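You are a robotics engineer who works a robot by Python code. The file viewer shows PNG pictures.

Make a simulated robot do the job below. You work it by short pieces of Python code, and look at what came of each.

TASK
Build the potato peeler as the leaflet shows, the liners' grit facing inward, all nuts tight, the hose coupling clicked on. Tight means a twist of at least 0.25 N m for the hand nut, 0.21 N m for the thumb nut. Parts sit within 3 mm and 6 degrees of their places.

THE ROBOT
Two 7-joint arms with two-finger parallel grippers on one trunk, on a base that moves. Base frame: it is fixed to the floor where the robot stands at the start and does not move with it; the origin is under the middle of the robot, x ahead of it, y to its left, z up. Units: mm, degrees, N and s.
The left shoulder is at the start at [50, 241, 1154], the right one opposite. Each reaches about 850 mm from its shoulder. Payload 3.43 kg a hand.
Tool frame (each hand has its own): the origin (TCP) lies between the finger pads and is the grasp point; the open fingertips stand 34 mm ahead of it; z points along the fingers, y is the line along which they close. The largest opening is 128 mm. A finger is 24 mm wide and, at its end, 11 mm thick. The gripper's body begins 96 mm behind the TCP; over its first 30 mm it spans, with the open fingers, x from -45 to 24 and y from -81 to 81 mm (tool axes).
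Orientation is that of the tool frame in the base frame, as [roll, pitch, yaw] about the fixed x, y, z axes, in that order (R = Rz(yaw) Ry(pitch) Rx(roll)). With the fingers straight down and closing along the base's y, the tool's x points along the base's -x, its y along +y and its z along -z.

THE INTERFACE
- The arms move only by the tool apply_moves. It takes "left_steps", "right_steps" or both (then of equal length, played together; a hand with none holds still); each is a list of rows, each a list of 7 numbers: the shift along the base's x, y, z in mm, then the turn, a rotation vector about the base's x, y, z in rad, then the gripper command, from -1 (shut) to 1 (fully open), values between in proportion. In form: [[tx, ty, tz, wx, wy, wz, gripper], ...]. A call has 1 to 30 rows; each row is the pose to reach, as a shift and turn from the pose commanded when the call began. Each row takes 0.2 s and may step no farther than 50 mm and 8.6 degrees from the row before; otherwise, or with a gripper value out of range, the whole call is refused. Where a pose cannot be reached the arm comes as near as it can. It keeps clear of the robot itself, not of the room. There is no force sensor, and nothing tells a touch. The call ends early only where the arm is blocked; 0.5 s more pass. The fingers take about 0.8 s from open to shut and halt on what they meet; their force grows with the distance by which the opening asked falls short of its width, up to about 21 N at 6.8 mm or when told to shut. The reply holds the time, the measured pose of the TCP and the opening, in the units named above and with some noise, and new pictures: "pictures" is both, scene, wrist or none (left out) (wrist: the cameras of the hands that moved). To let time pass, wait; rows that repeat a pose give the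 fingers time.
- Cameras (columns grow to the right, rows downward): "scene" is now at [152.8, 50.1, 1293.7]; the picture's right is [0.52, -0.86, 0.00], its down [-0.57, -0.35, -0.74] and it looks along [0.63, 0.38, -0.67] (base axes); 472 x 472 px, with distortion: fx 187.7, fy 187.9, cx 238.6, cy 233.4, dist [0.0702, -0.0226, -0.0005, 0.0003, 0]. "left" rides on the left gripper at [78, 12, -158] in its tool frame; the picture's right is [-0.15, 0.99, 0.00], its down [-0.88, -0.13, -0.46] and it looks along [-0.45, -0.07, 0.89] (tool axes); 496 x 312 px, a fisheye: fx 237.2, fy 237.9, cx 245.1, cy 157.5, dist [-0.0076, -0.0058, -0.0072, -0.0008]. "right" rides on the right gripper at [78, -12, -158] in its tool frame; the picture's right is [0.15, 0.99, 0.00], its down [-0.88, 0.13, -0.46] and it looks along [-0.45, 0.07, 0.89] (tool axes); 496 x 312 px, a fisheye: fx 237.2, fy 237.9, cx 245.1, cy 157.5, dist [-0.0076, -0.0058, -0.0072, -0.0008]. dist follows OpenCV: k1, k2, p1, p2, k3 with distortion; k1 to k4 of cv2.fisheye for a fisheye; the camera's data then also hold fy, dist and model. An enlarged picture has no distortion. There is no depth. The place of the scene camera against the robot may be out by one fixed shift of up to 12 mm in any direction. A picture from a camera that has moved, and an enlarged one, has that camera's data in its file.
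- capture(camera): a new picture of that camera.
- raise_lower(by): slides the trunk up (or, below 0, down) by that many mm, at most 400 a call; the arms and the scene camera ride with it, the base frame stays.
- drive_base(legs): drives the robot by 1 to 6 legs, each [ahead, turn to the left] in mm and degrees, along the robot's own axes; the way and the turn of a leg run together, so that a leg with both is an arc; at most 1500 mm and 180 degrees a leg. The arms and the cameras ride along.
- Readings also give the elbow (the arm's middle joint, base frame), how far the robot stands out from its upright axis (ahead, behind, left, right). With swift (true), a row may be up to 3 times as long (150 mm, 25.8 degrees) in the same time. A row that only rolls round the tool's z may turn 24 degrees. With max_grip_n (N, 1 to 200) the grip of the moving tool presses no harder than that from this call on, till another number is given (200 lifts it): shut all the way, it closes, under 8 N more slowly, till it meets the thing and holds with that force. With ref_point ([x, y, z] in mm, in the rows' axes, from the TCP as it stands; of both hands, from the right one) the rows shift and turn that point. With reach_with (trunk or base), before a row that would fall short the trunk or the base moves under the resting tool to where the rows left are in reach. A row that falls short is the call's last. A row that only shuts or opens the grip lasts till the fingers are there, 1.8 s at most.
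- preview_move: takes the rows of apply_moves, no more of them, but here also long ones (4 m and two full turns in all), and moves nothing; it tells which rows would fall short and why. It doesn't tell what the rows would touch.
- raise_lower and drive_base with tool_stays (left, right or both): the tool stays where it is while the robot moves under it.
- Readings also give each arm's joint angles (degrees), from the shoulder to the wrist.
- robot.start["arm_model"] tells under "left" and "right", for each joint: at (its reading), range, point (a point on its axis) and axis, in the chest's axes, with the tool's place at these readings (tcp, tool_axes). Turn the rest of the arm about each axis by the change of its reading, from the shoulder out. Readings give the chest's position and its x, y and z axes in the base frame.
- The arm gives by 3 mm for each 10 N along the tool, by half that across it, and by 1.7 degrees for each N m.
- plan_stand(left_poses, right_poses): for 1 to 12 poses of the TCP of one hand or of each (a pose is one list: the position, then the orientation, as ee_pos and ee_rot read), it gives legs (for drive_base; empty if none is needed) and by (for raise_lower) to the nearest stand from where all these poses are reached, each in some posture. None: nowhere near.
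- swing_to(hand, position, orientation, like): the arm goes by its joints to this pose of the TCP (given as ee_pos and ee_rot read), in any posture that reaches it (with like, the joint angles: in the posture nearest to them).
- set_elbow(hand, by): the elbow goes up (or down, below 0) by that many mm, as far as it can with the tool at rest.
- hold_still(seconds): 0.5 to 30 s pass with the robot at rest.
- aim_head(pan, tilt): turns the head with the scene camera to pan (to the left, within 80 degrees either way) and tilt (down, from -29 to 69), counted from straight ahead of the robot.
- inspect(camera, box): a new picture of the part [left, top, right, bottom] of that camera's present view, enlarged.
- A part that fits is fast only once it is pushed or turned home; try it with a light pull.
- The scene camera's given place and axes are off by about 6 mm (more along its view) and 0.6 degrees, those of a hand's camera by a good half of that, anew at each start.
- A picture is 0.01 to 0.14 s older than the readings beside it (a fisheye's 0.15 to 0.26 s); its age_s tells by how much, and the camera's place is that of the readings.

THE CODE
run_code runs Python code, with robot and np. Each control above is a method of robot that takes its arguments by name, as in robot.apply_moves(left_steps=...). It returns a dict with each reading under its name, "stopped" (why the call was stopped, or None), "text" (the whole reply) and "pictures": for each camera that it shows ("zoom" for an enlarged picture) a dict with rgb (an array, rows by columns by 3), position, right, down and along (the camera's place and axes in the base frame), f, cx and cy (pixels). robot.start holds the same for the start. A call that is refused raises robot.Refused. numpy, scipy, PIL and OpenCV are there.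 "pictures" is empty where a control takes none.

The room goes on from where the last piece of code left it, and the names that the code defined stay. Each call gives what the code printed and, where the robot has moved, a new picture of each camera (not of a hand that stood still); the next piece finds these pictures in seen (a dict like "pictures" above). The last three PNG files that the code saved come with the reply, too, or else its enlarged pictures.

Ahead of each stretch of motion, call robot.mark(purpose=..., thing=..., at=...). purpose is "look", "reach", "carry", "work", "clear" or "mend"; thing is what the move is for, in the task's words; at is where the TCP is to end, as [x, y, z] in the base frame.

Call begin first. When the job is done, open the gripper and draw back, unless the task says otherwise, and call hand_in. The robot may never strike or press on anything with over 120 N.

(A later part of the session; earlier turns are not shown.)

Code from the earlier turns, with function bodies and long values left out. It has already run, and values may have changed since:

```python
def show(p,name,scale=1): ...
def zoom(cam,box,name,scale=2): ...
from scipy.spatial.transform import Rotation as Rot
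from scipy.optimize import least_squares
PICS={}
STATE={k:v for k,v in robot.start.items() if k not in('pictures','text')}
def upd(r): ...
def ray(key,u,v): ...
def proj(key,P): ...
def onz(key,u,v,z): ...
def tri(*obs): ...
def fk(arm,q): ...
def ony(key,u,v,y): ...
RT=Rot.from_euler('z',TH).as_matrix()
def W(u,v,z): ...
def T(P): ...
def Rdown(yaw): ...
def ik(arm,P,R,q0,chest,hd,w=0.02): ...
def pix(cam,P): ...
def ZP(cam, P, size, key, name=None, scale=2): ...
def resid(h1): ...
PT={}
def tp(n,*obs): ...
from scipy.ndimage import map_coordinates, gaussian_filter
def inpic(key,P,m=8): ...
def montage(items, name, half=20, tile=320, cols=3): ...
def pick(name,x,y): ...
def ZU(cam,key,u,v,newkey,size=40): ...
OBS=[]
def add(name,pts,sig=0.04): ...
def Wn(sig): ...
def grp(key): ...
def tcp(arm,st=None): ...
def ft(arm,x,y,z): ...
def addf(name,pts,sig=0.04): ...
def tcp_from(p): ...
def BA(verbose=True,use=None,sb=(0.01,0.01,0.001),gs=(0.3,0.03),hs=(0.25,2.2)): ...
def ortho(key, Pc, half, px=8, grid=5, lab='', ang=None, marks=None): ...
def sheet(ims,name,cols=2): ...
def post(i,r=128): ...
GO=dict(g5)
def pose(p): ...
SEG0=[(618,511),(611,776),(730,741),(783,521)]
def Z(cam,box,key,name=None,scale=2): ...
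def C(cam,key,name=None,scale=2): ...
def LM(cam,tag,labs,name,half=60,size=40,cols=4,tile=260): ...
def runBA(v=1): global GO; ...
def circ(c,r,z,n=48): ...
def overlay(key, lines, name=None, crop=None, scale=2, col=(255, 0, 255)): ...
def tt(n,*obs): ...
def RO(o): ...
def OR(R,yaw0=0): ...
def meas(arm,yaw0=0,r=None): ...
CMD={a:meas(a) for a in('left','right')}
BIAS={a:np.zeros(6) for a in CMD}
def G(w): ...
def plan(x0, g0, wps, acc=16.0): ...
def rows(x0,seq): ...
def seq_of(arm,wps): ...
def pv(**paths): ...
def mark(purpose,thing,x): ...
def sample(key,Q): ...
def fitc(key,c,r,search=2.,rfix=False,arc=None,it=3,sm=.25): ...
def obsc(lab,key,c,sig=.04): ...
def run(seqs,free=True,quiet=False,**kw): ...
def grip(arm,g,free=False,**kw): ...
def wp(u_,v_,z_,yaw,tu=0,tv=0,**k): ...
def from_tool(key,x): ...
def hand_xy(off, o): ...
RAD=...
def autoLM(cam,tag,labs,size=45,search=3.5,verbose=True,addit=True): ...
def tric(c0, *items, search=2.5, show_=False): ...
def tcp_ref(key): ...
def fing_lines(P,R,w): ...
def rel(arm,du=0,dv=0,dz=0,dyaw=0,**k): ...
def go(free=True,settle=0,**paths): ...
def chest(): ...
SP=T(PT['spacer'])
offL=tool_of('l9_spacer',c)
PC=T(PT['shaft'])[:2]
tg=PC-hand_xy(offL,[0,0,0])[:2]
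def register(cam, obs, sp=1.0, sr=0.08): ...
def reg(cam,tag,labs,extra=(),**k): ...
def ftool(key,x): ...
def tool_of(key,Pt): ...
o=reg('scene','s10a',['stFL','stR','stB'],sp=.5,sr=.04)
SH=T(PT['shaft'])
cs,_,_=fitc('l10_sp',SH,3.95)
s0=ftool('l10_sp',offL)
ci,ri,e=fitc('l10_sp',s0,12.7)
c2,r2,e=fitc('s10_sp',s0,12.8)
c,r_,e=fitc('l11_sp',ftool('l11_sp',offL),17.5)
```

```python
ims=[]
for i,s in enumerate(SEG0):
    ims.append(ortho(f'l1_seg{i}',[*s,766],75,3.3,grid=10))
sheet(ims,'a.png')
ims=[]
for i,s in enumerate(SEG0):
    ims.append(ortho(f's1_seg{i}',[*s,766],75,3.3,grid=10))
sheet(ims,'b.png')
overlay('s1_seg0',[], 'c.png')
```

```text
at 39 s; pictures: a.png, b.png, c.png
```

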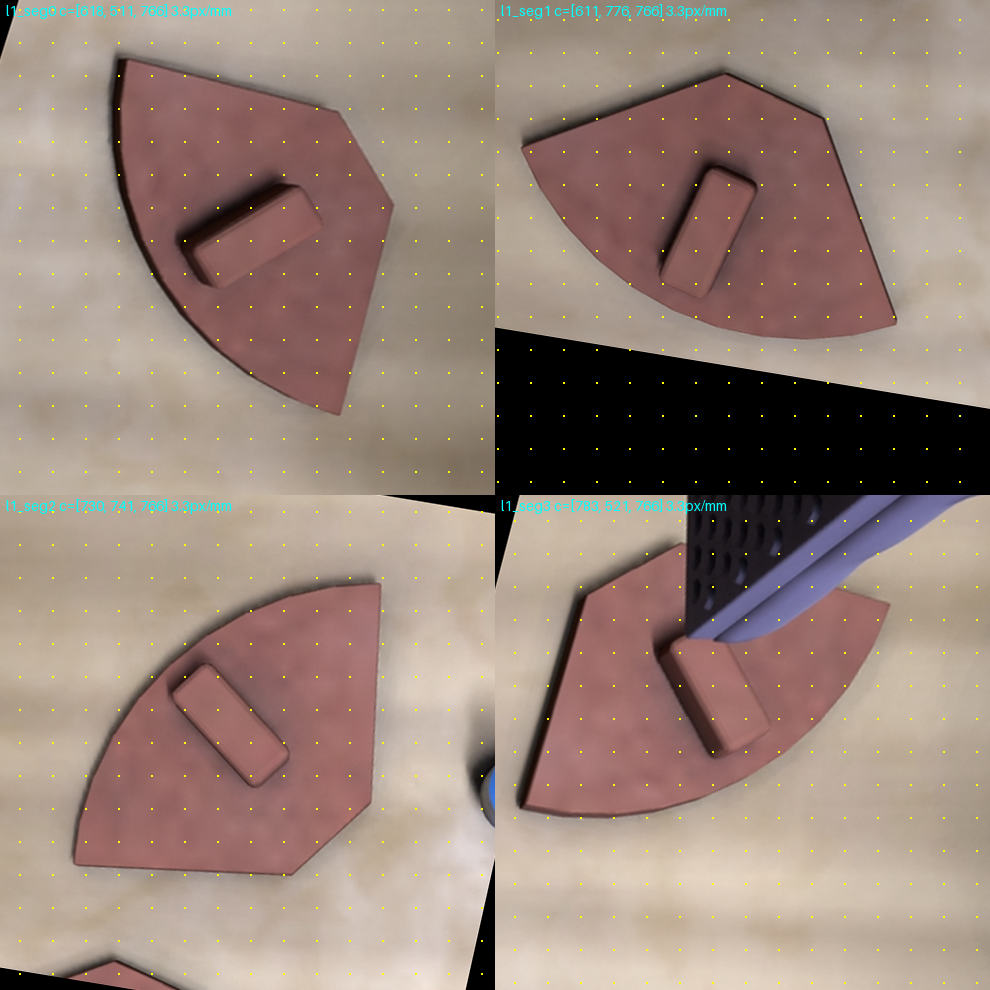

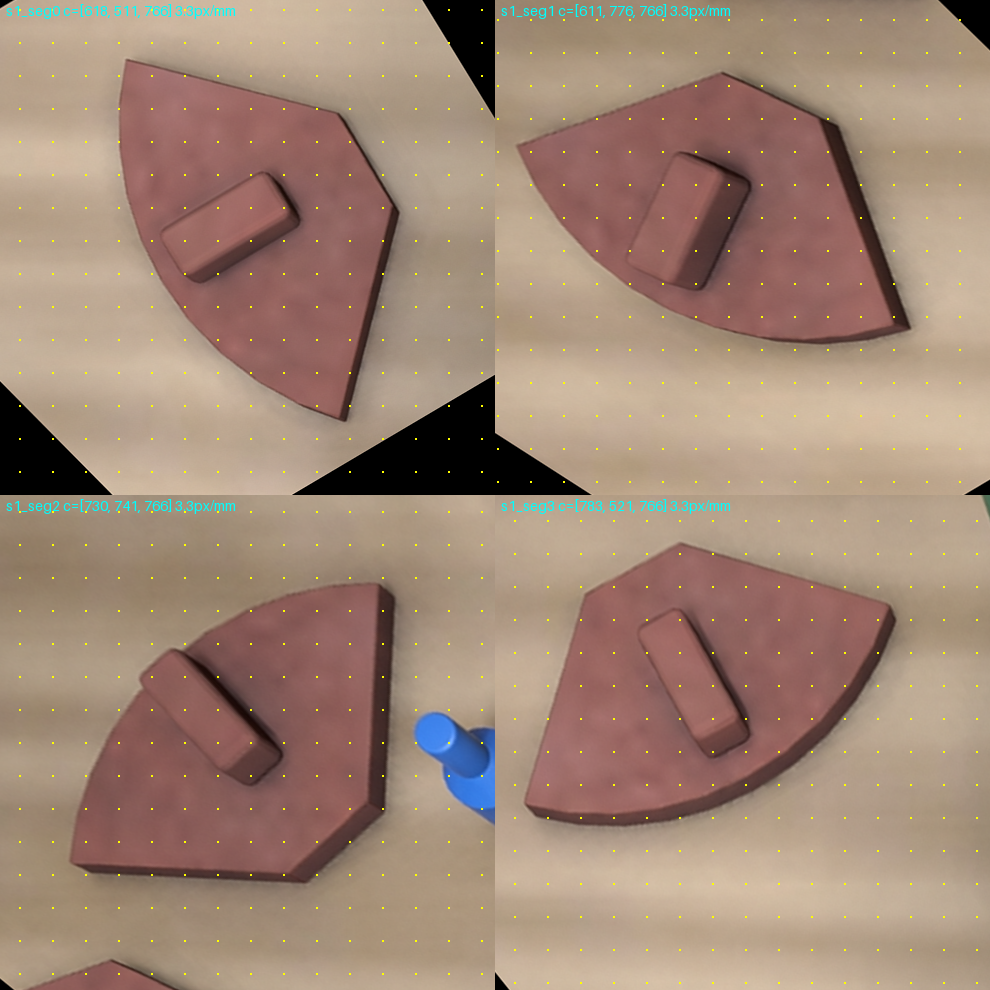

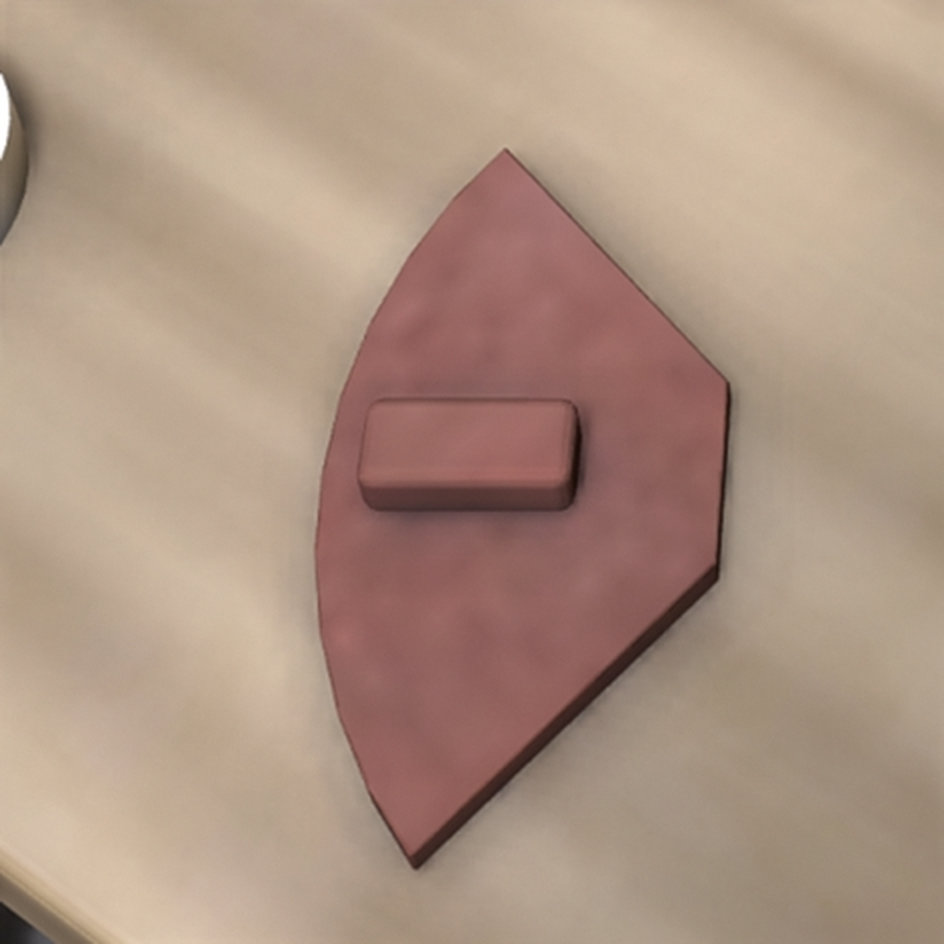

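```python
def R2(a): a=np.radians(a); return np.array([[np.cos(a),-np.sin(a)],[np.sin(a),np.cos(a)]])
def line_pts(a,b,step=1.5,trim=1.5):
    a=np.array(a,float); b=np.array(b,float); L=np.linalg.norm(b-a); d=(b-a)/L; t=np.arange(trim,L-trim+1e-6,step)
    return a+t[:,None]*d,np.tile([d[1],-d[0]],(len(t),1))
def arc_pts(c,r,a0,a1,step=1.5):
    a=np.radians(np.linspace(a0,a1,int(abs(a1-a0)*np.pi/180*r/step))); n=np.stack([np.cos(a),np.sin(a)],1); return np.array(c)+r*n,n
def fitshape(key,parts,x0,z,searches=(3,1.5,.7,.5),sm=.25,mask=None,perpart=False):
    # parts: list of (pts,normals) in the part frame ; x0=(u,v,angle)
    Pm=np.concatenate([p[0] for p in parts]); Nm=np.concatenate([p[1] for p in parts]); idx=np.concatenate([[i]*len(p[0]) for i,p in enumerate(parts)]); x=np.array(x0,float)
    zz=np.concatenate([[z[i] if np.ndim(z) else z]*len(p[0]) for i,p in enumerate(parts)])
    for s in searches:
        Rm=R2(x[2]); Q=Pm@Rm.T+x[:2]; N=Nm@Rm.T; t=np.arange(-s-.6,s+.601,.05)
        S3=np.concatenate([Q[:,None]+N[:,None]*t[None,:,None],np.broadcast_to(zz[:,None,None],(len(Q),len(t),1))],-1)
        I=sample(key,S3); g=np.linalg.norm(np.gradient(gaussian_filter(I,(0,sm/.05,0)),axis=1),axis=2); g[:,np.abs(t)>s]=0
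        e=t[g.argmax(1)]; w=np.sqrt(np.minimum(g.max(1)/np.median(g.max(1)),1))
        p=PICS[key]; uv=proj(p,np.c_[Q,zz]@RT.T)/p['scale']; w*=(uv.min(1)>3)&(uv[:,0]<p['rgb'].shape[1]-3)&(uv[:,1]<p['rgb'].shape[0]-3)
        if mask is not None: w*=mask(Q,zz)
        rr=Q-x[:2]; A=np.c_[N,np.radians(1)*(rr[:,0]*N[:,1]-rr[:,1]*N[:,0])]
        sol=least_squares(lambda d:w*(A@d-e),np.zeros(3),loss='cauchy',f_scale=max(.1,s*.15)); x+=sol.x; res=e-A@sol.x
    pp=[float(np.round(np.median(res[(idx==i)&(w>0)]),2)) if ((idx==i)&(w>0)).any() else None for i in range(len(parts))]
    return x,float(np.median(np.abs(res[w>0]))),pp
def seg_parts(g=2.2,R=90.9,xi=19.4):
    o=g*2**.5; yi=xi-o; b=np.sqrt(R*R-g*g); xo=(b+g)/2**.5; yo=(b-g)/2**.5; a=np.degrees(np.arctan2(yo,xo))
    return [line_pts((xi,-yi),(xo,-yo)),arc_pts((0,0),R,-a+2,a-2),line_pts((xo,yo),(xi,yi)),line_pts((xi,yi),(xi,-yi))]
def px2t(c,half,px,x,y): n=int(2*half*px); return np.array([c[0]-(y%n-(n-1)/2)/px,c[1]-(x%n-(n-1)/2)/px])
corn=[((338,112),(394,205),(128,59),(340,415)),((726,74),(823,119),(522,148),(896,324)),((371,803),(292,876),(380,585),(74,864)),((585,596),(681,544),(526,803),(889,604))]
SEG=[]
for i,cc in enumerate(corn):
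    q=[px2t(SEG0[i],75,3.3,*c) for c in cc]; mi=(q[0]+q[1])/2; mo=(q[2]+q[3])/2; d=(mo-mi)/np.linalg.norm(mo-mi); x0=[*(mi-19.4*d),np.degrees(np.arctan2(d[1],d[0]))]
    a=fitshape(f'l1_seg{i}',seg_parts(),x0,765.7,searches=(1.2,.8,.6)); b=fitshape(f's1_seg{i}',seg_parts(),x0,765.7,searches=(1.2,.8,.6)); print(i,a,b); SEG.append(a[0])
ims=[ortho('r7_disc',[746.7,-154.8,771],105,4.6,grid=10)]; sheet(ims,'a.png',1)
ZP('right',W(746.7-85,-154.8,771),45,'r7_rim'); ortho('r7_rim',[746.7-85,-154.8,771],20,20).save('b.png')
for r0 in(92.5,97): print(fitc('r7_disc',[746.7,-154.8,771],r0,search=1.5))
```

```text
0 (array([654.62, 458.21, 120.85]), 0.09384116097157744, [-0.0, 0.12, 0.04, 0.34]) (array([654.41, 458.98, 120.85]), 0.10950915717667525, [0.1, 0.13, 0.05, 0.27])
1 (array([674.15, 758.18, 154.86]), 0.08402986746258106, [0.01, 0.09, 0.53, 0.04]) (array([674.47, 759.68, 155.04]), 0.10627399190772863, [0.56, 0.09, -0.0, 0.06])
2 (array([686.15, 702.41,  42.34]), 0.11006315672442604, [0.08, 0.5, 0.05, -0.01]) (array([687.12, 703.79,  42.29]), 0.15083483845335693, [0.05, 0.42, 0.04, 0.03])
3 (array([ 852.47,  562.99, -151.33]), 0.09599827348683045, [0.01, 0.06, 0.19, 0.03]) (array([ 852.91,  563.23, -151.24]), 0.1327186321589227, [0.53, 0.12, 0.04, 0.46])
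(array([ 745.57, -155.02,  771.  ]), np.float64(92.30870231807332), 0.05005789110429246)
(array([ 745.59, -154.92,  771.  ]), np.float64(96.36304927468328), 0.044852877244319855)
at 39 s; pictures: a.png, b.png
```

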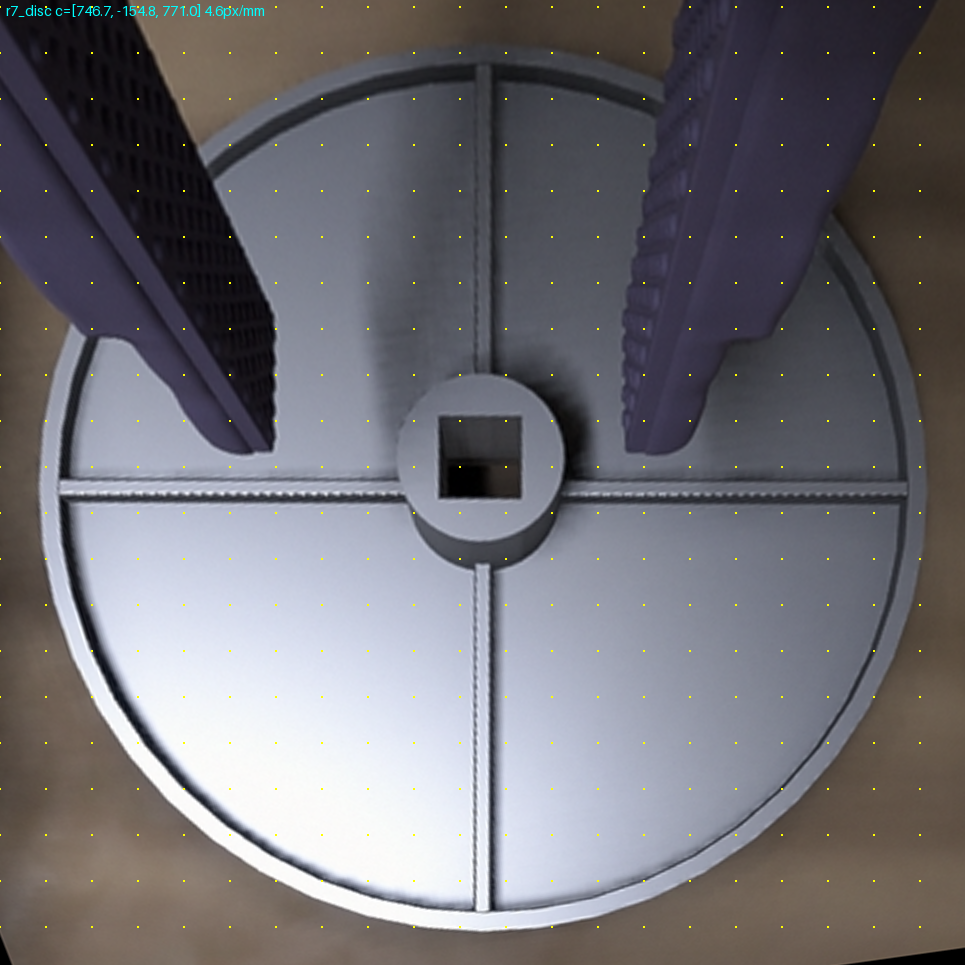

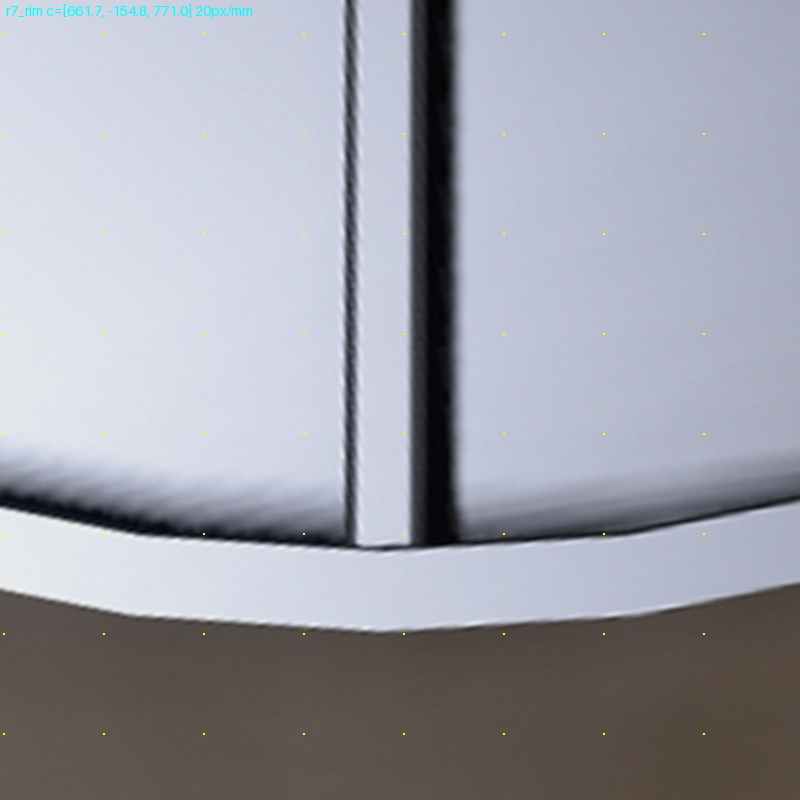

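```python
mark('clear','brass spacer',[*PC,1050])
grip('left',G(48),quiet=True)
def seg_grip(x): return x[:2]+60*np.array([np.cos(np.radians(x[2])),np.sin(np.radians(x[2]))])
g0=seg_grip(SEG[0]); y0=SEG[0][2]-180
mark('reach','segment',[*g0,850])
go(settle=1,left=[wp(767.6,279.3,1080,0,r=70),wp(*g0,1040,y0*.8,g=G(36),r=90),wp(*g0,850,y0)])
HUB=np.array([746.7,-154.8,787.5])
mark('reach','disc',[HUB[0],HUB[1],807])
go(right=[wp(HUB[0],HUB[1],807,0,v=25)])
grip('right',-1)
ZP('right',W(*HUB),70,'r12_hub','a.png'); c,r_,e=fitc('r12_hub',HUB,17,3); offR=tool_of('r12_hub',c); print(c,r_,e,offR)
ZP('scene',W(*PC,850),50,'s12_sp','b.png')
```

```text
t=43.4 left n=19 at [622.71 508.56 850.8  -58.82   0.11   0.09] err [-1.15 -1.17  0.8   0.32  0.11  0.09] w 35.8 q [84, 66, -100, 138, 77, -82, 15] chest z 1152.0
t=44.7 right n=4 at [ 747.   -154.94  806.53   -0.1    -0.18   -0.08] err [ 0.3  -0.14 -0.47 -0.1  -0.18 -0.08] w 58.3 q [80, 71, -97, 96, -96, 74, -155] chest z 1151.9
t=45.9 right n=1 at [ 747.13 -154.89  806.44   -0.05   -0.17   -0.09] err [ 0.28 -0.02 -0.32  0.   -0.08 -0.05] w 33.8 q [80, 71, -97, 96, -96, 74, -155] chest z 1151.9
[ 748.49 -154.88  787.5 ] 17.270657040631853 0.01171309761627817 [-0.92  0.13 19.78]
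at 46 s; pictures: scene, right, left, a.png, b.png
```

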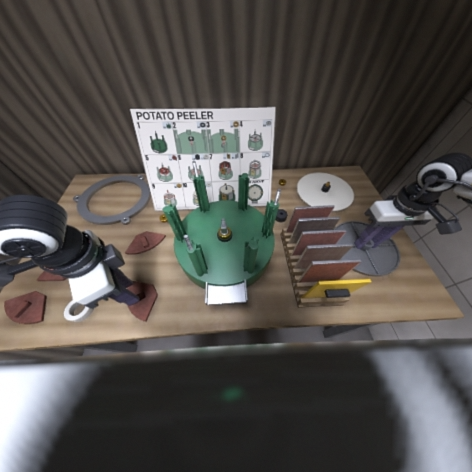

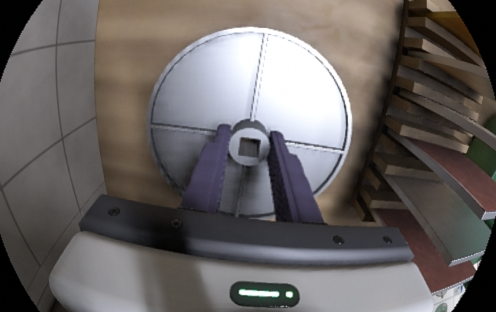

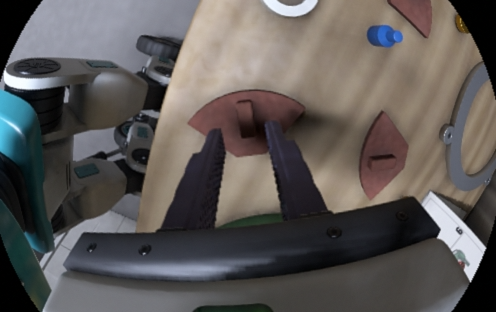

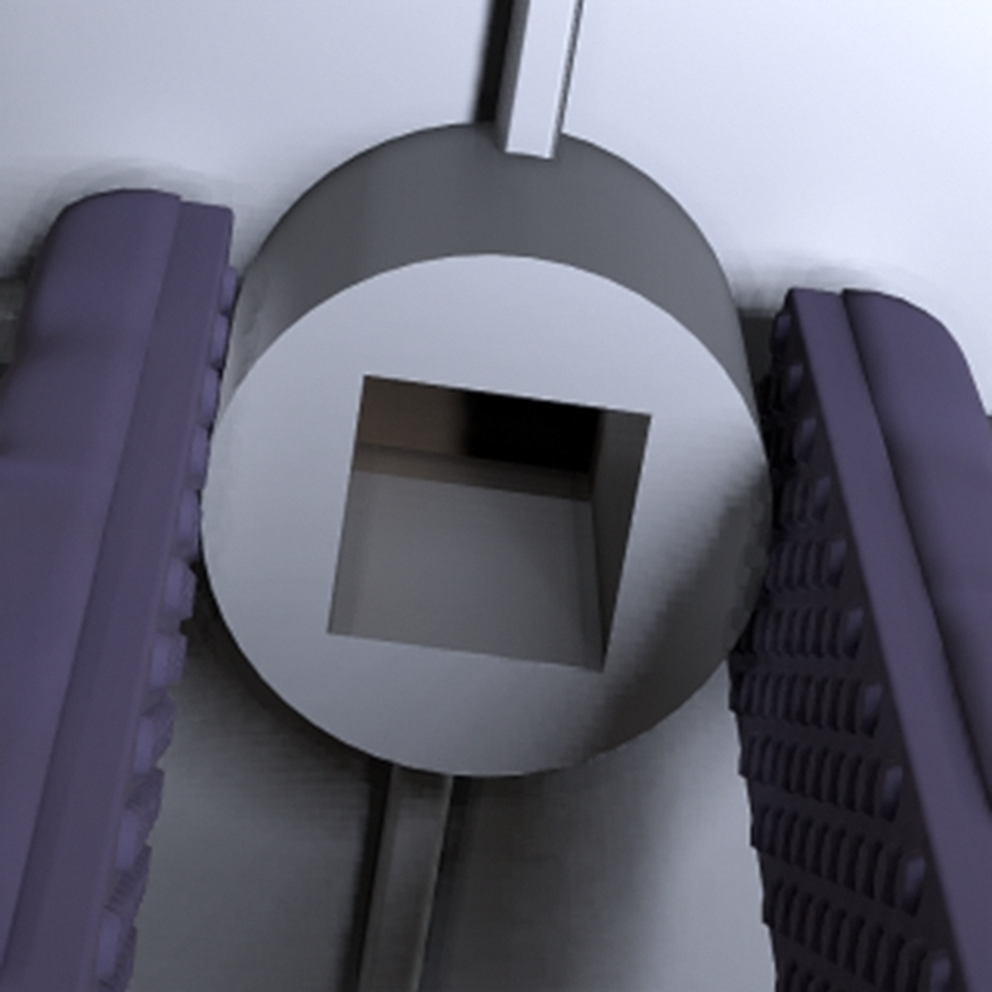

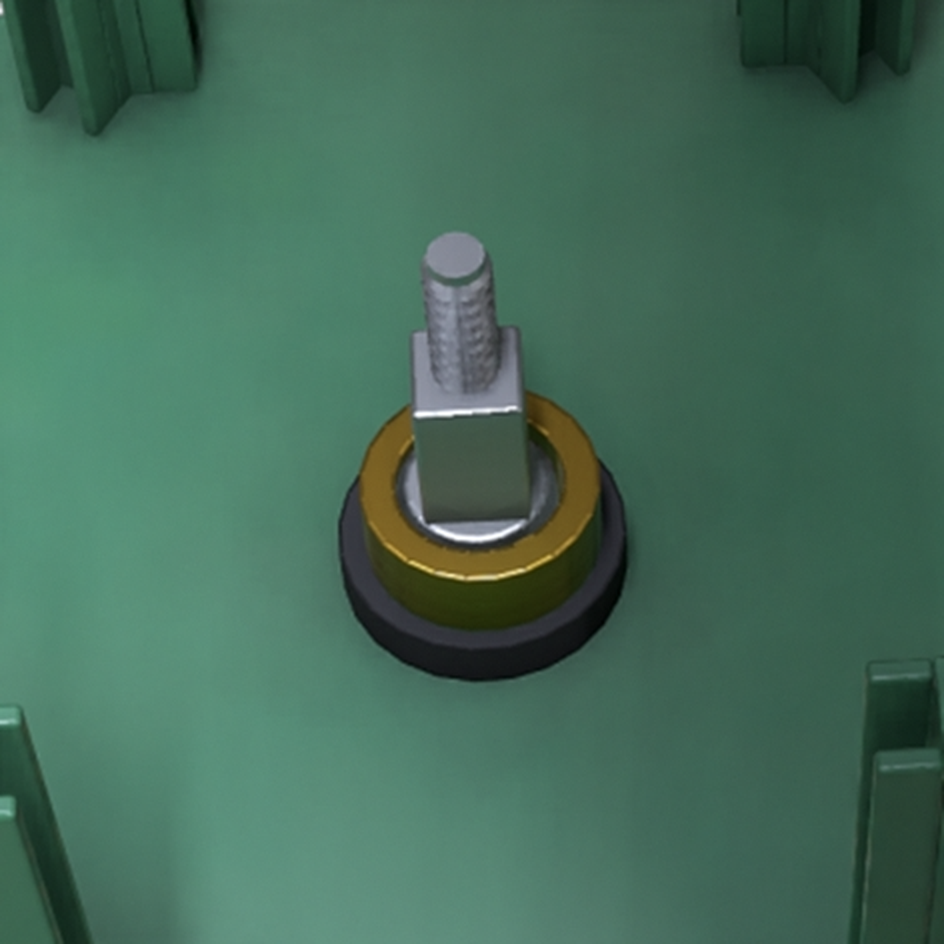

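```python
offR=np.array([-0.2,0.1,18.7])
tg=PC-hand_xy(offR,[0,0,0])[:2]
mark('carry','disc',[*tg,929])
go(settle=1,right=[wp(746.7,-154.8,1085,0,r=110,v=40),wp(*tg,1085,0,r=50,v=42),wp(*tg,929,0,v=28)])
ZP('right',W(*PC,908),60,'r13_hub','a.png'); ZP('scene',W(*PC,900),45,'s13_hub','b.png'); ZP('right',W(*PC,890),230,'r13_disc')
sq=lambda h:[line_pts((h,-h),(h,h),.7,1),line_pts((h,h),(-h,h),.7,1),line_pts((-h,h),(-h,-h),.7,1),line_pts((-h,-h),(h,-h),.7,1)]
s0=ftool('r13_hub',offR); print(s0,fitshape('r13_hub',sq(8.5),[*s0[:2],0],s0[2],searches=(2,1,.5)),fitc('r13_hub',s0,17),fitc('r13_hub',SH,3.95,3))
```

```text
t=51.2 right n=25 at [768.35 278.82 928.73   0.07  -0.01  -0.01] err [ 0.74 -0.54 -0.27  0.07 -0.01 -0.01] w 33.8 q [97, 9, -97, 86, -83, 85, -105] chest z 1154.7
[769.42 279.64 911.06] (array([769.69, 279.56,   0.18]), 0.0539709669844306, [0.1, 0.05, 0.05, 0.11]) (array([769.68, 279.57, 911.06]), np.float64(17.136721181648895), 0.03919055703958739) (array([769.77, 279.78, 904.14]), np.float64(4.021932678936795), 0.012006681047270658)
at 51 s; pictures: scene, right, a.png, b.png
```

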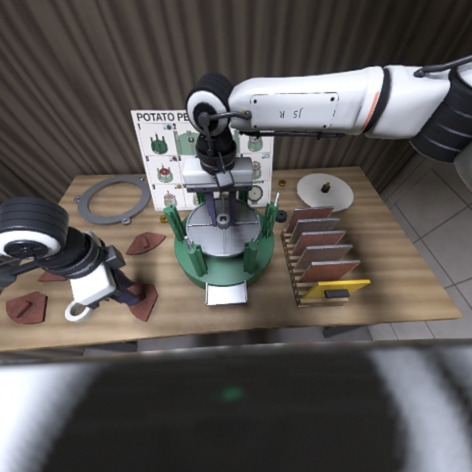

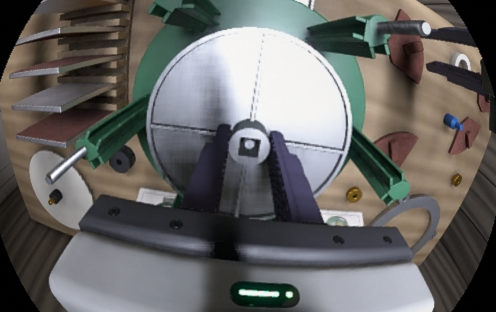

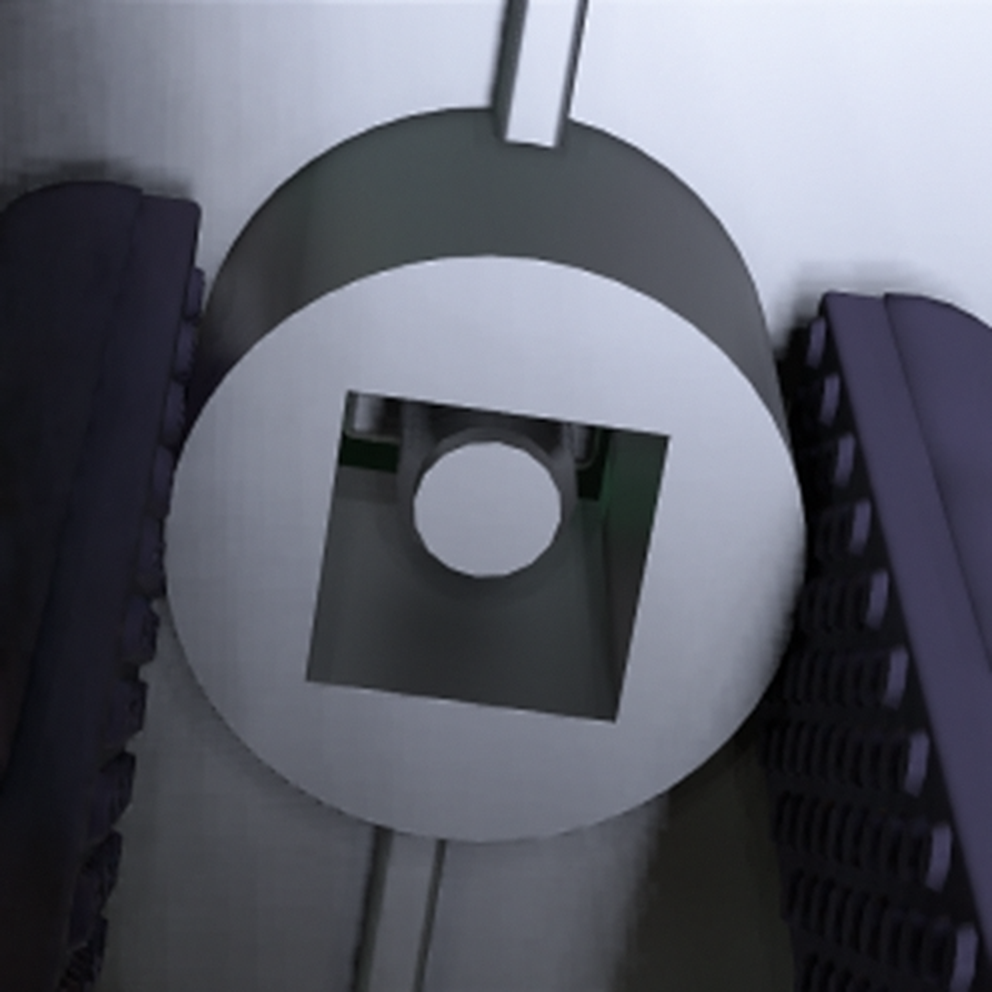

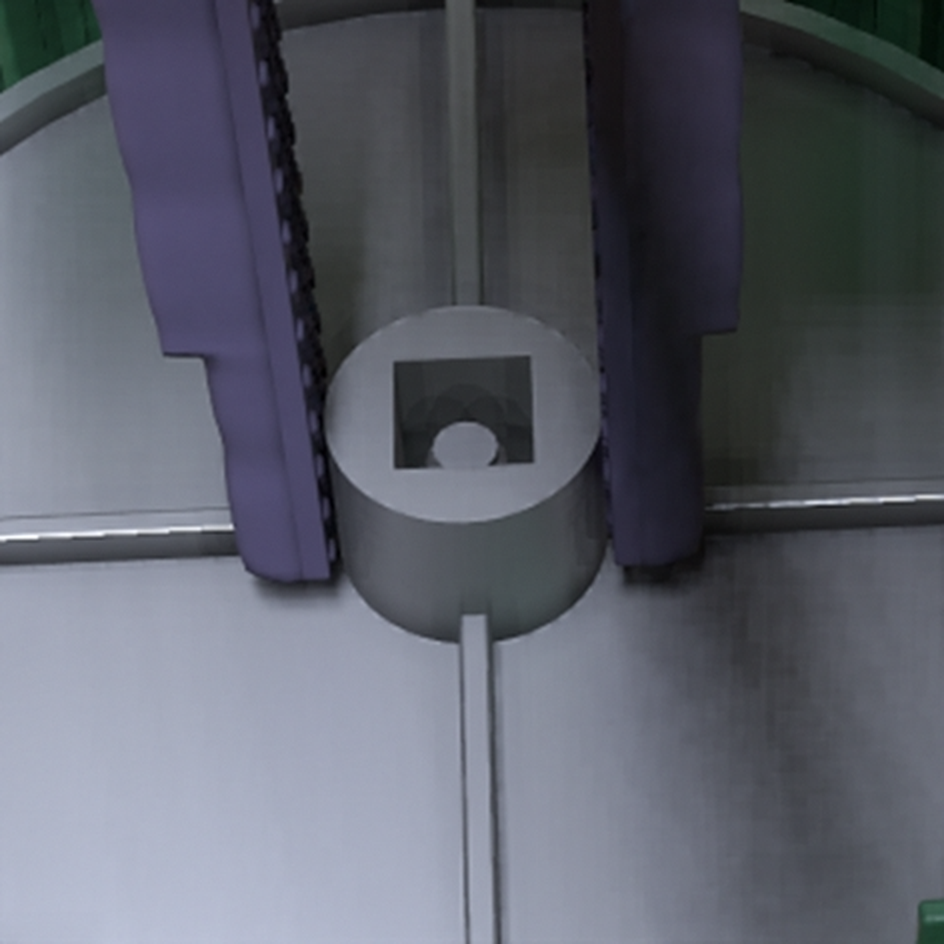

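```python
mark('carry','disc',[*PC,897])
go(free=False,settle=1,right=[rel('right',-.25,.15,-31.3,v=9)])
ZP('right',W(*PC,880),70,'r14_hub','a.png'); ZP('scene',W(*PC,870),110,'s14_disc','b.png'); ZP('scene',W(*PC,880),45,'s14_hub')
s0=ftool('r14_hub',offR); print(s0,fitc('r14_hub',s0,17,arc=[(100,260)]))
for z in(878,879,880): print(z,fitc('s14_hub',[*PC,z],17,arc=[(100,260)]))
```

```text
t=52.3 right n=5 at [768.8  279.86 898.78   0.02  -0.16  -0.03] err [ 1.07  0.61  1.22 -0.01 -0.16 -0.03] w 33.8 q [94, 9, -99, 86, -85, 82, -105] chest z 1154.7
[770.1  280.04 880.87] (array([770.43, 279.95, 880.87]), np.float64(17.186077399151955), 0.0034069019242028383)
878 (array([770.5, 280.4, 878. ]), np.float64(17.18784576072956), 0.017735127647450593)
879 (array([769.74, 280.36, 879.  ]), np.float64(17.14232462014834), 0.0027027894021772144)
880 (array([768.99, 280.31, 880.  ]), np.float64(17.104061456729536), 0.0027041152517924)
at 52 s; pictures: scene, right, a.png, b.png
```

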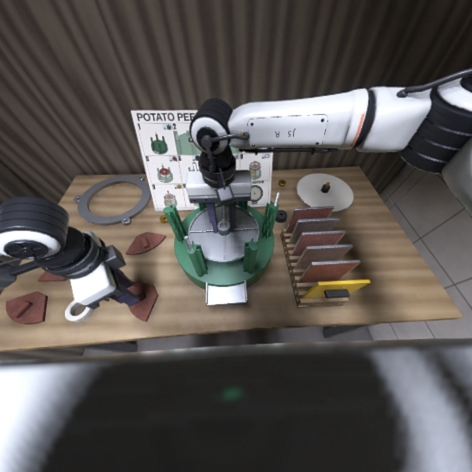

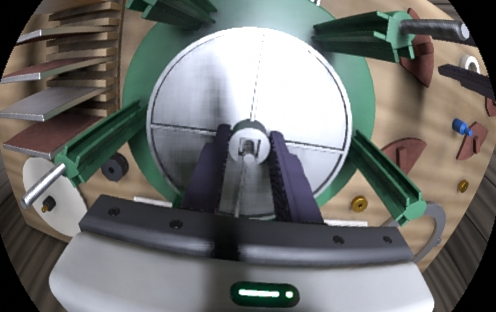

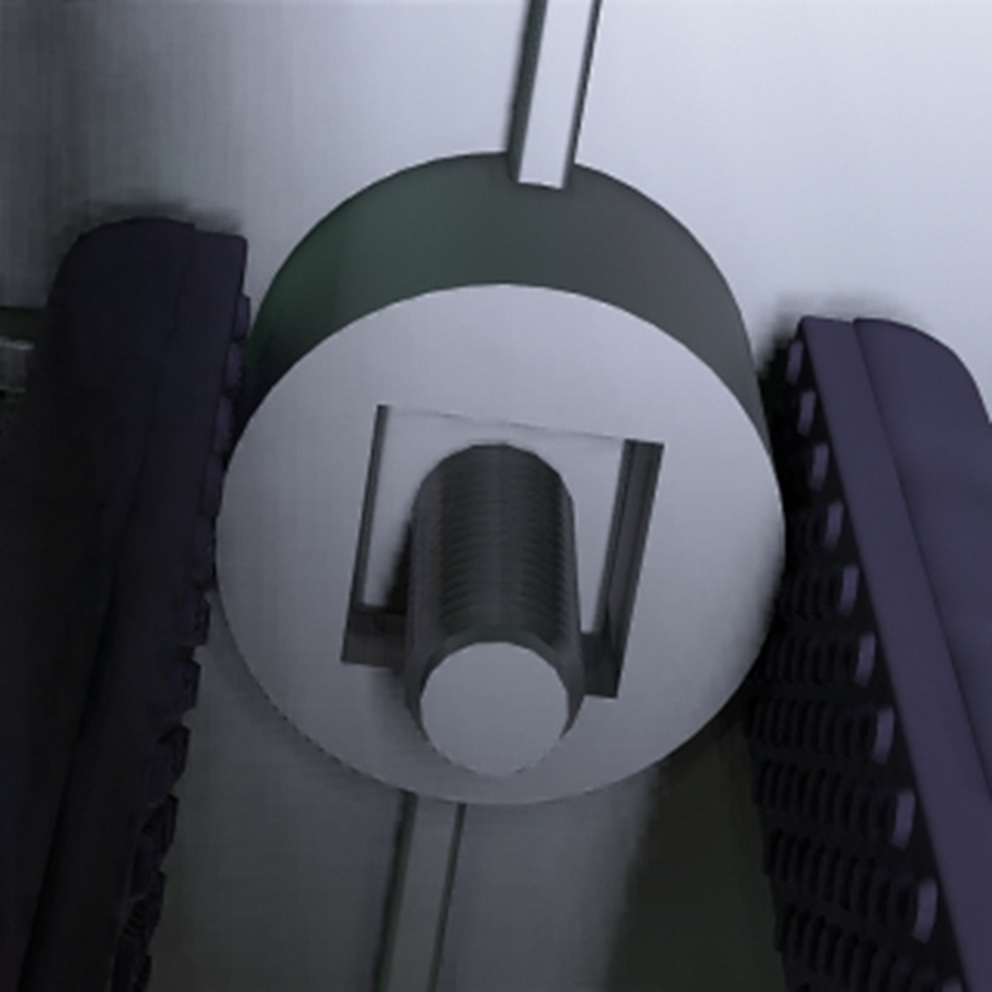

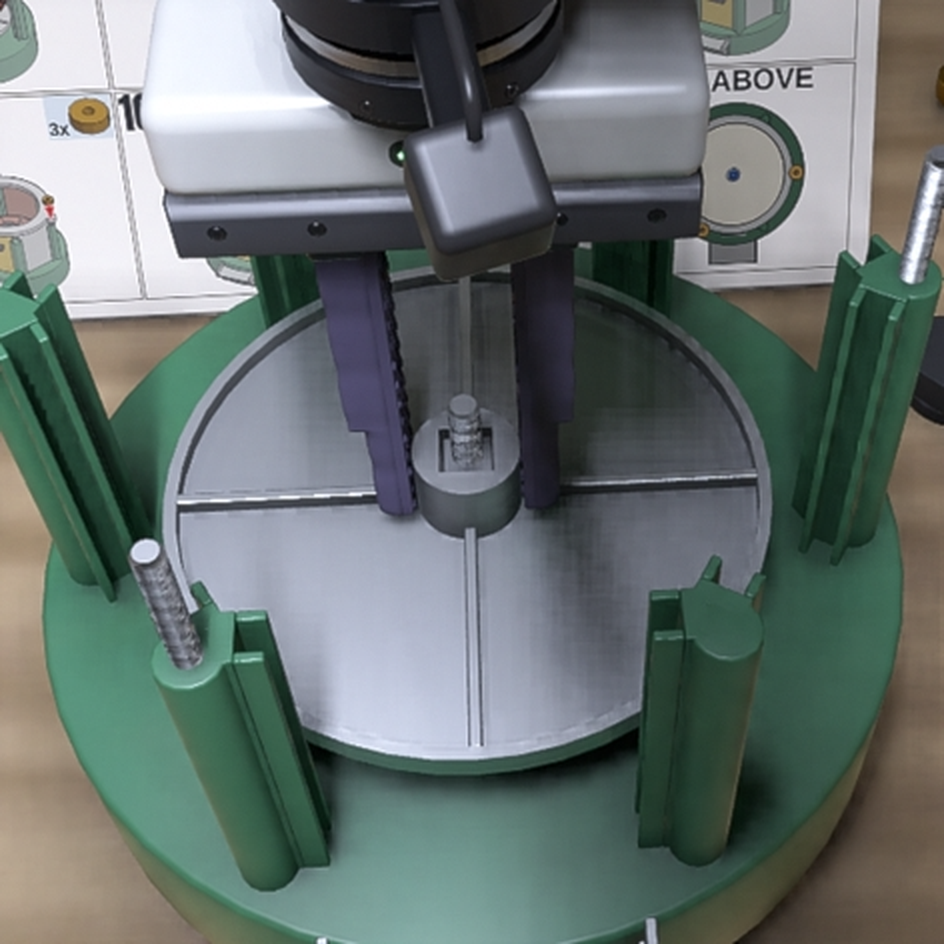

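```python
mark('clear','disc',[870,20,1000])
grip('right',G(62),quiet=True)
go(right=[wp(767.8,279.5,1075,0,r=70),wp(870,10,1040,0)])
ZP('scene',W(*PC,865),90,'s15_disc','a.png'); ZP('scene',W(*PC,880),40,'s15_hub')
for z in(878,880,881): print(z,fitc('s15_hub',[*PC,z],17))
print(fitc('s15_hub',SH,3.95))
for z in(859,861,863): print(z,fitc('s15_disc',[*PC,z],97,arc=[(-60,60)],search=2,rfix=True),fitc('s15_disc',[*PC,z],93,arc=[(0,360)],search=1.5))
ortho('s15_disc',[*PC,861],105,4.6,grid=10).save('b.png')
ZP('left',W(*g0,766),150,'l15_seg'); print(fitshape('l15_seg',seg_parts(),SEG[0],765.7),SEG[0])
ortho('l15_seg',[*g0,765.7],70,6,grid=10).save('c.png')
```

```text
t=56.5 right n=14 at [ 870.65    9.55 1039.6     0.11    0.21    0.08] err [ 0.65 -0.45 -0.4   0.11  0.21  0.08] w 61.8 q [104, 36, -91, 71, -82, 100, -146] chest z 1155.1
878 (array([770.27, 280.34, 878.  ]), np.float64(17.058997556516733), 0.05968086309997404)
880 (array([768.79, 280.26, 880.  ]), np.float64(17.001332026641258), 0.04953851292811139)
881 (array([768.04, 280.21, 881.  ]), np.float64(16.958945678160195), 0.049647138731777035)
(array([767.53, 279.73, 904.14]), np.float64(3.914254472685187), 0.04710453112861517)
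859 (array([767.16, 280.49, 859.  ]), 97, 0.13667472073295617) (array([765.64, 280.23, 859.  ]), np.float64(93.18057591410393), 0.14843847518759465)
861 (array([769.79, 280.53, 861.  ]), 97, 0.11786458972444125) (array([768.88, 280.42, 861.  ]), np.float64(93.61847469739156), 0.07712215891104846)
863 (array([767.83, 280.38, 863.  ]), 97, 0.05266757427550248) (array([767.45, 280.33, 863.  ]), np.float64(93.17755969624407), 0.058372730728128534)
(array([654.27, 458.28, 121.71]), 0.14389545311663843, [0.03, 0.0, 0.14, 0.23]) [654.62 458.21 120.85]
at 57 s; pictures: scene, right, a.png, b.png, c.png
```

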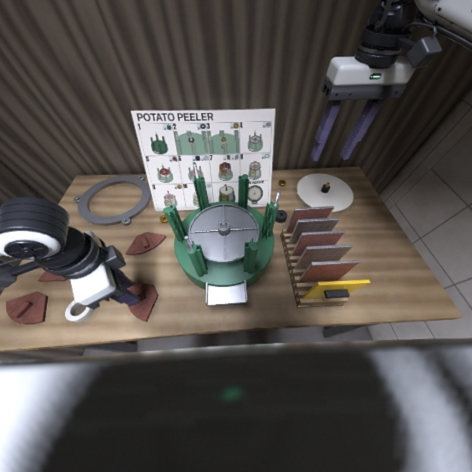

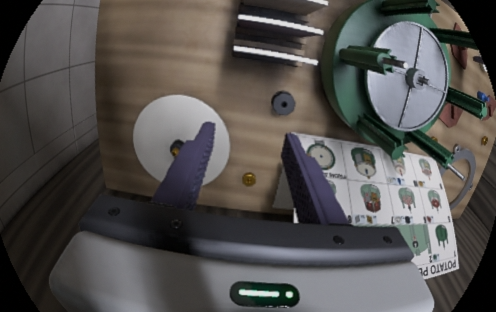

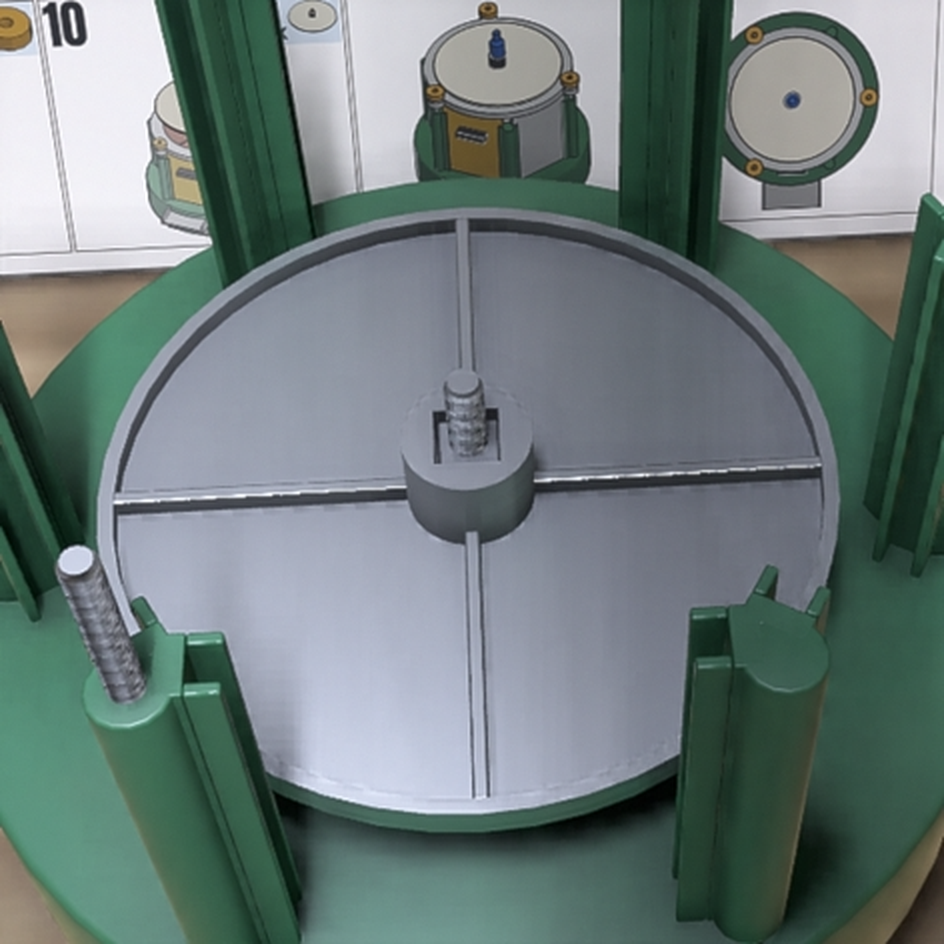

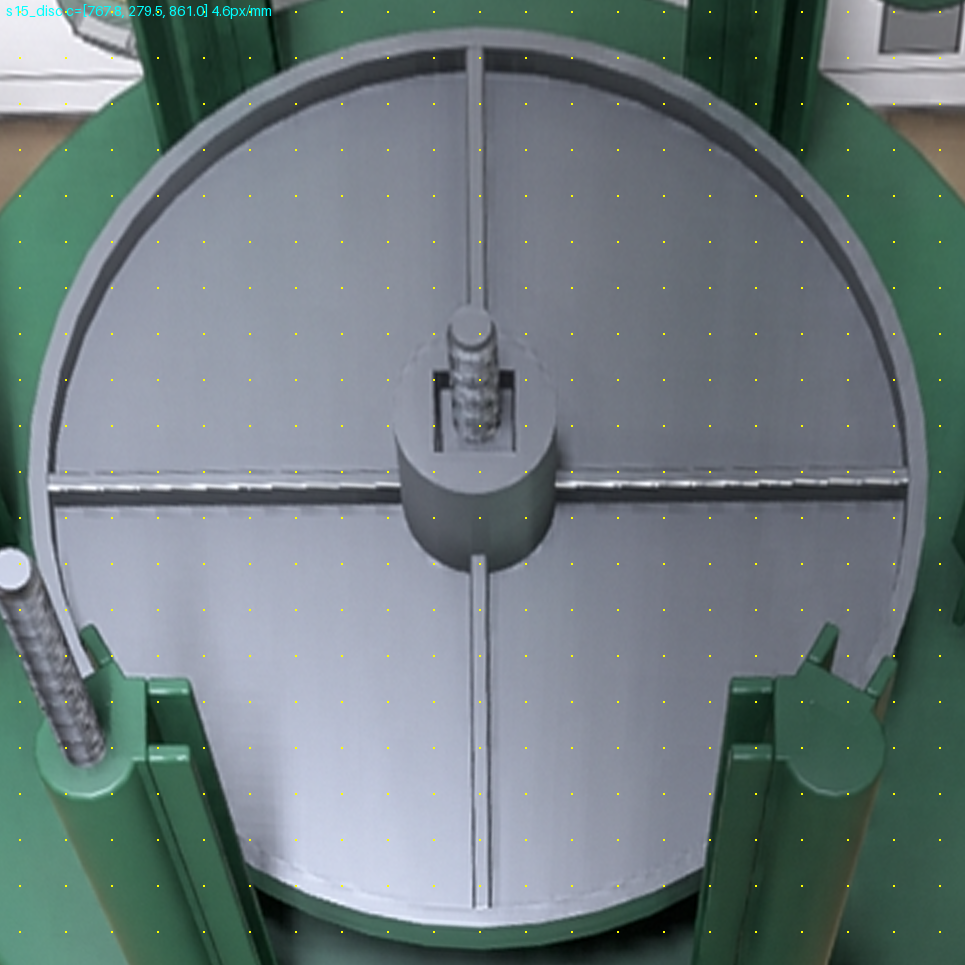

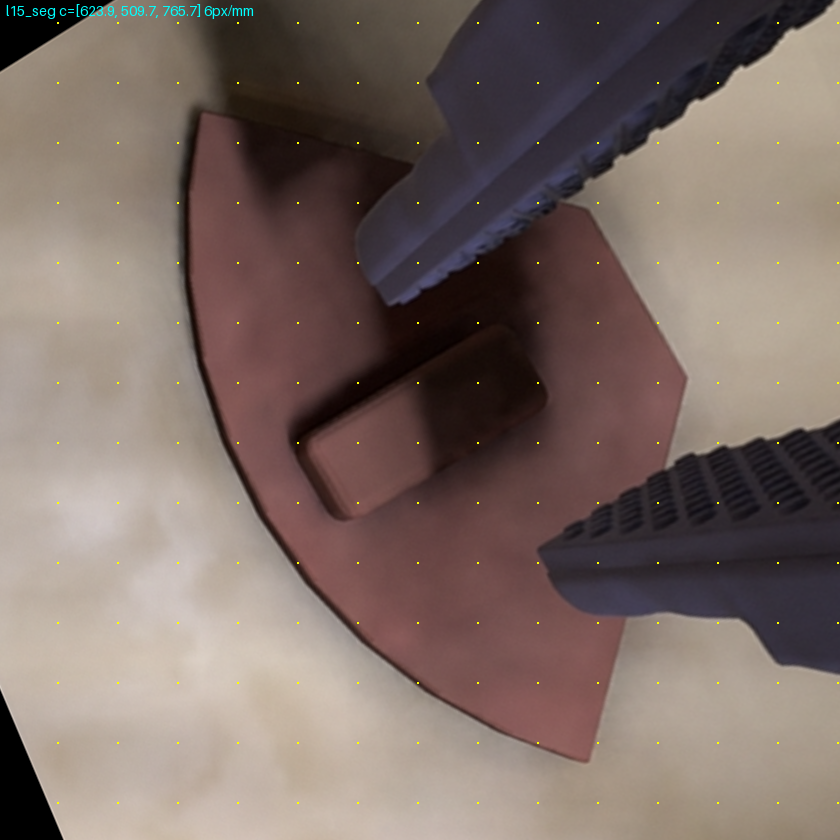

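```python
DISC=np.array([767.7,280.2,0.47]); ZRIM=862.5; ZFL=857.
def seg_in_hand(key,x,z):
    # segment pose (table) -> origin and bisector in the tool frame
    o=tool_of(key,[x[0],x[1],z]); a=tool_of(key,[x[0]+100*np.cos(np.radians(x[2])),x[1]+100*np.sin(np.radians(x[2])),z])-o
    return o,np.degrees(np.arctan2(a[1],a[0]))
def seg_from_hand(key,h):
    o=ftool(key,h[0]); a=ftool(key,h[0]+100*np.array([np.cos(np.radians(h[1])),np.sin(np.radians(h[1])),0]))-o
    return np.array([o[0],o[1],np.degrees(np.arctan2(a[1],a[0]))]),o[2]
def hand_for(h,x,yaw0):
    # hand (u,v,yaw) that puts the part at x=(u,v,angle); tool +x points along yaw+180, tool angles run clockwise from above
    yaw=x[2]-180+h[1]; yaw=yaw0+(yaw-yaw0+180)%360-180
    return np.r_[x[:2]-hand_xy(h[0],[yaw,0,0])[:2],yaw]
def pocket(phi):
    a=np.radians(phi+DISC[2]); return np.array([DISC[0]+1.1*np.cos(a),DISC[1]+1.1*np.sin(a),phi+DISC[2]])
def pick_seg(x,yaw,tag):
    g=seg_grip(x); mark('reach','segment',[*g,802])
    go(left=[wp(*g,802,yaw,v=25)]); grip('left',-1)
    ZP('left',W(*g,766),170,tag)
    dz=tcp_ref(tag)[0][2]-(CMD['left']+BIAS['left'])[2]
    xs,e,pp=fitshape(tag,seg_parts(),x,765.7+dz); h=seg_in_hand(tag,xs,765.7+dz); print('seg',xs,e,pp,'in hand',h)
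    assert 8<STATE['left_width']<16
    return h
x=np.array([654.4,458.25,121.2]); H=pick_seg(x,x[2]-180,'l16_seg')
tg=hand_for(H,pocket(135),-45); print(tg)
zh=ZRIM+5+6+H[0][2]
mark('carry','segment',[*tg[:2],zh])
g=seg_grip(x)
go(settle=2,left=[wp(*g,1075,-55,r=110),wp(tg[0],tg[1],1075,tg[2],r=45),wp(tg[0],tg[1],zh,tg[2],v=32)])
ZP('left',W(*tg[:2],865),190,'l17_seg','a.png'); ZP('scene',W(*tg[:2],865),70,'s17_seg','b.png')
```

```text
t=57.6 left n=4 at [622.96 510.2  802.26 -58.8    0.16   0.16] err [-0.36  0.63  0.26  0.    0.16  0.16] w 35.8 q [77, 64, -104, 134, 68, -76, 15] chest z 1155.2
t=58.4 left n=1 at [623.21 510.63 802.19 -58.8    0.13  -0.05] err [ 0.07  0.74  0.06 -0.    0.05 -0.13] w 15.5 q [77, 64, -104, 134, 68, -76, 15] chest z 1155.1
seg [654.51 460.59 122.68] 0.15674804080636126 [-0.08, 0.01, -0.03, -0.04] in hand (array([-59.56,   0.57,  36.36]), np.float64(-1.488667313495189))
[725.14 323.43 -46.02]
t=62.5 left n=20 at [725.16 324.25 909.15 -45.78  -0.2   -0.  ] err [ 0.02  0.82 -0.7   0.24 -0.2  -0.  ] w 15.5 q [95, 24, -97, 106, 93, -84, 36] chest z 1155.2
at 63 s; pictures: scene, left, a.png, b.png
```

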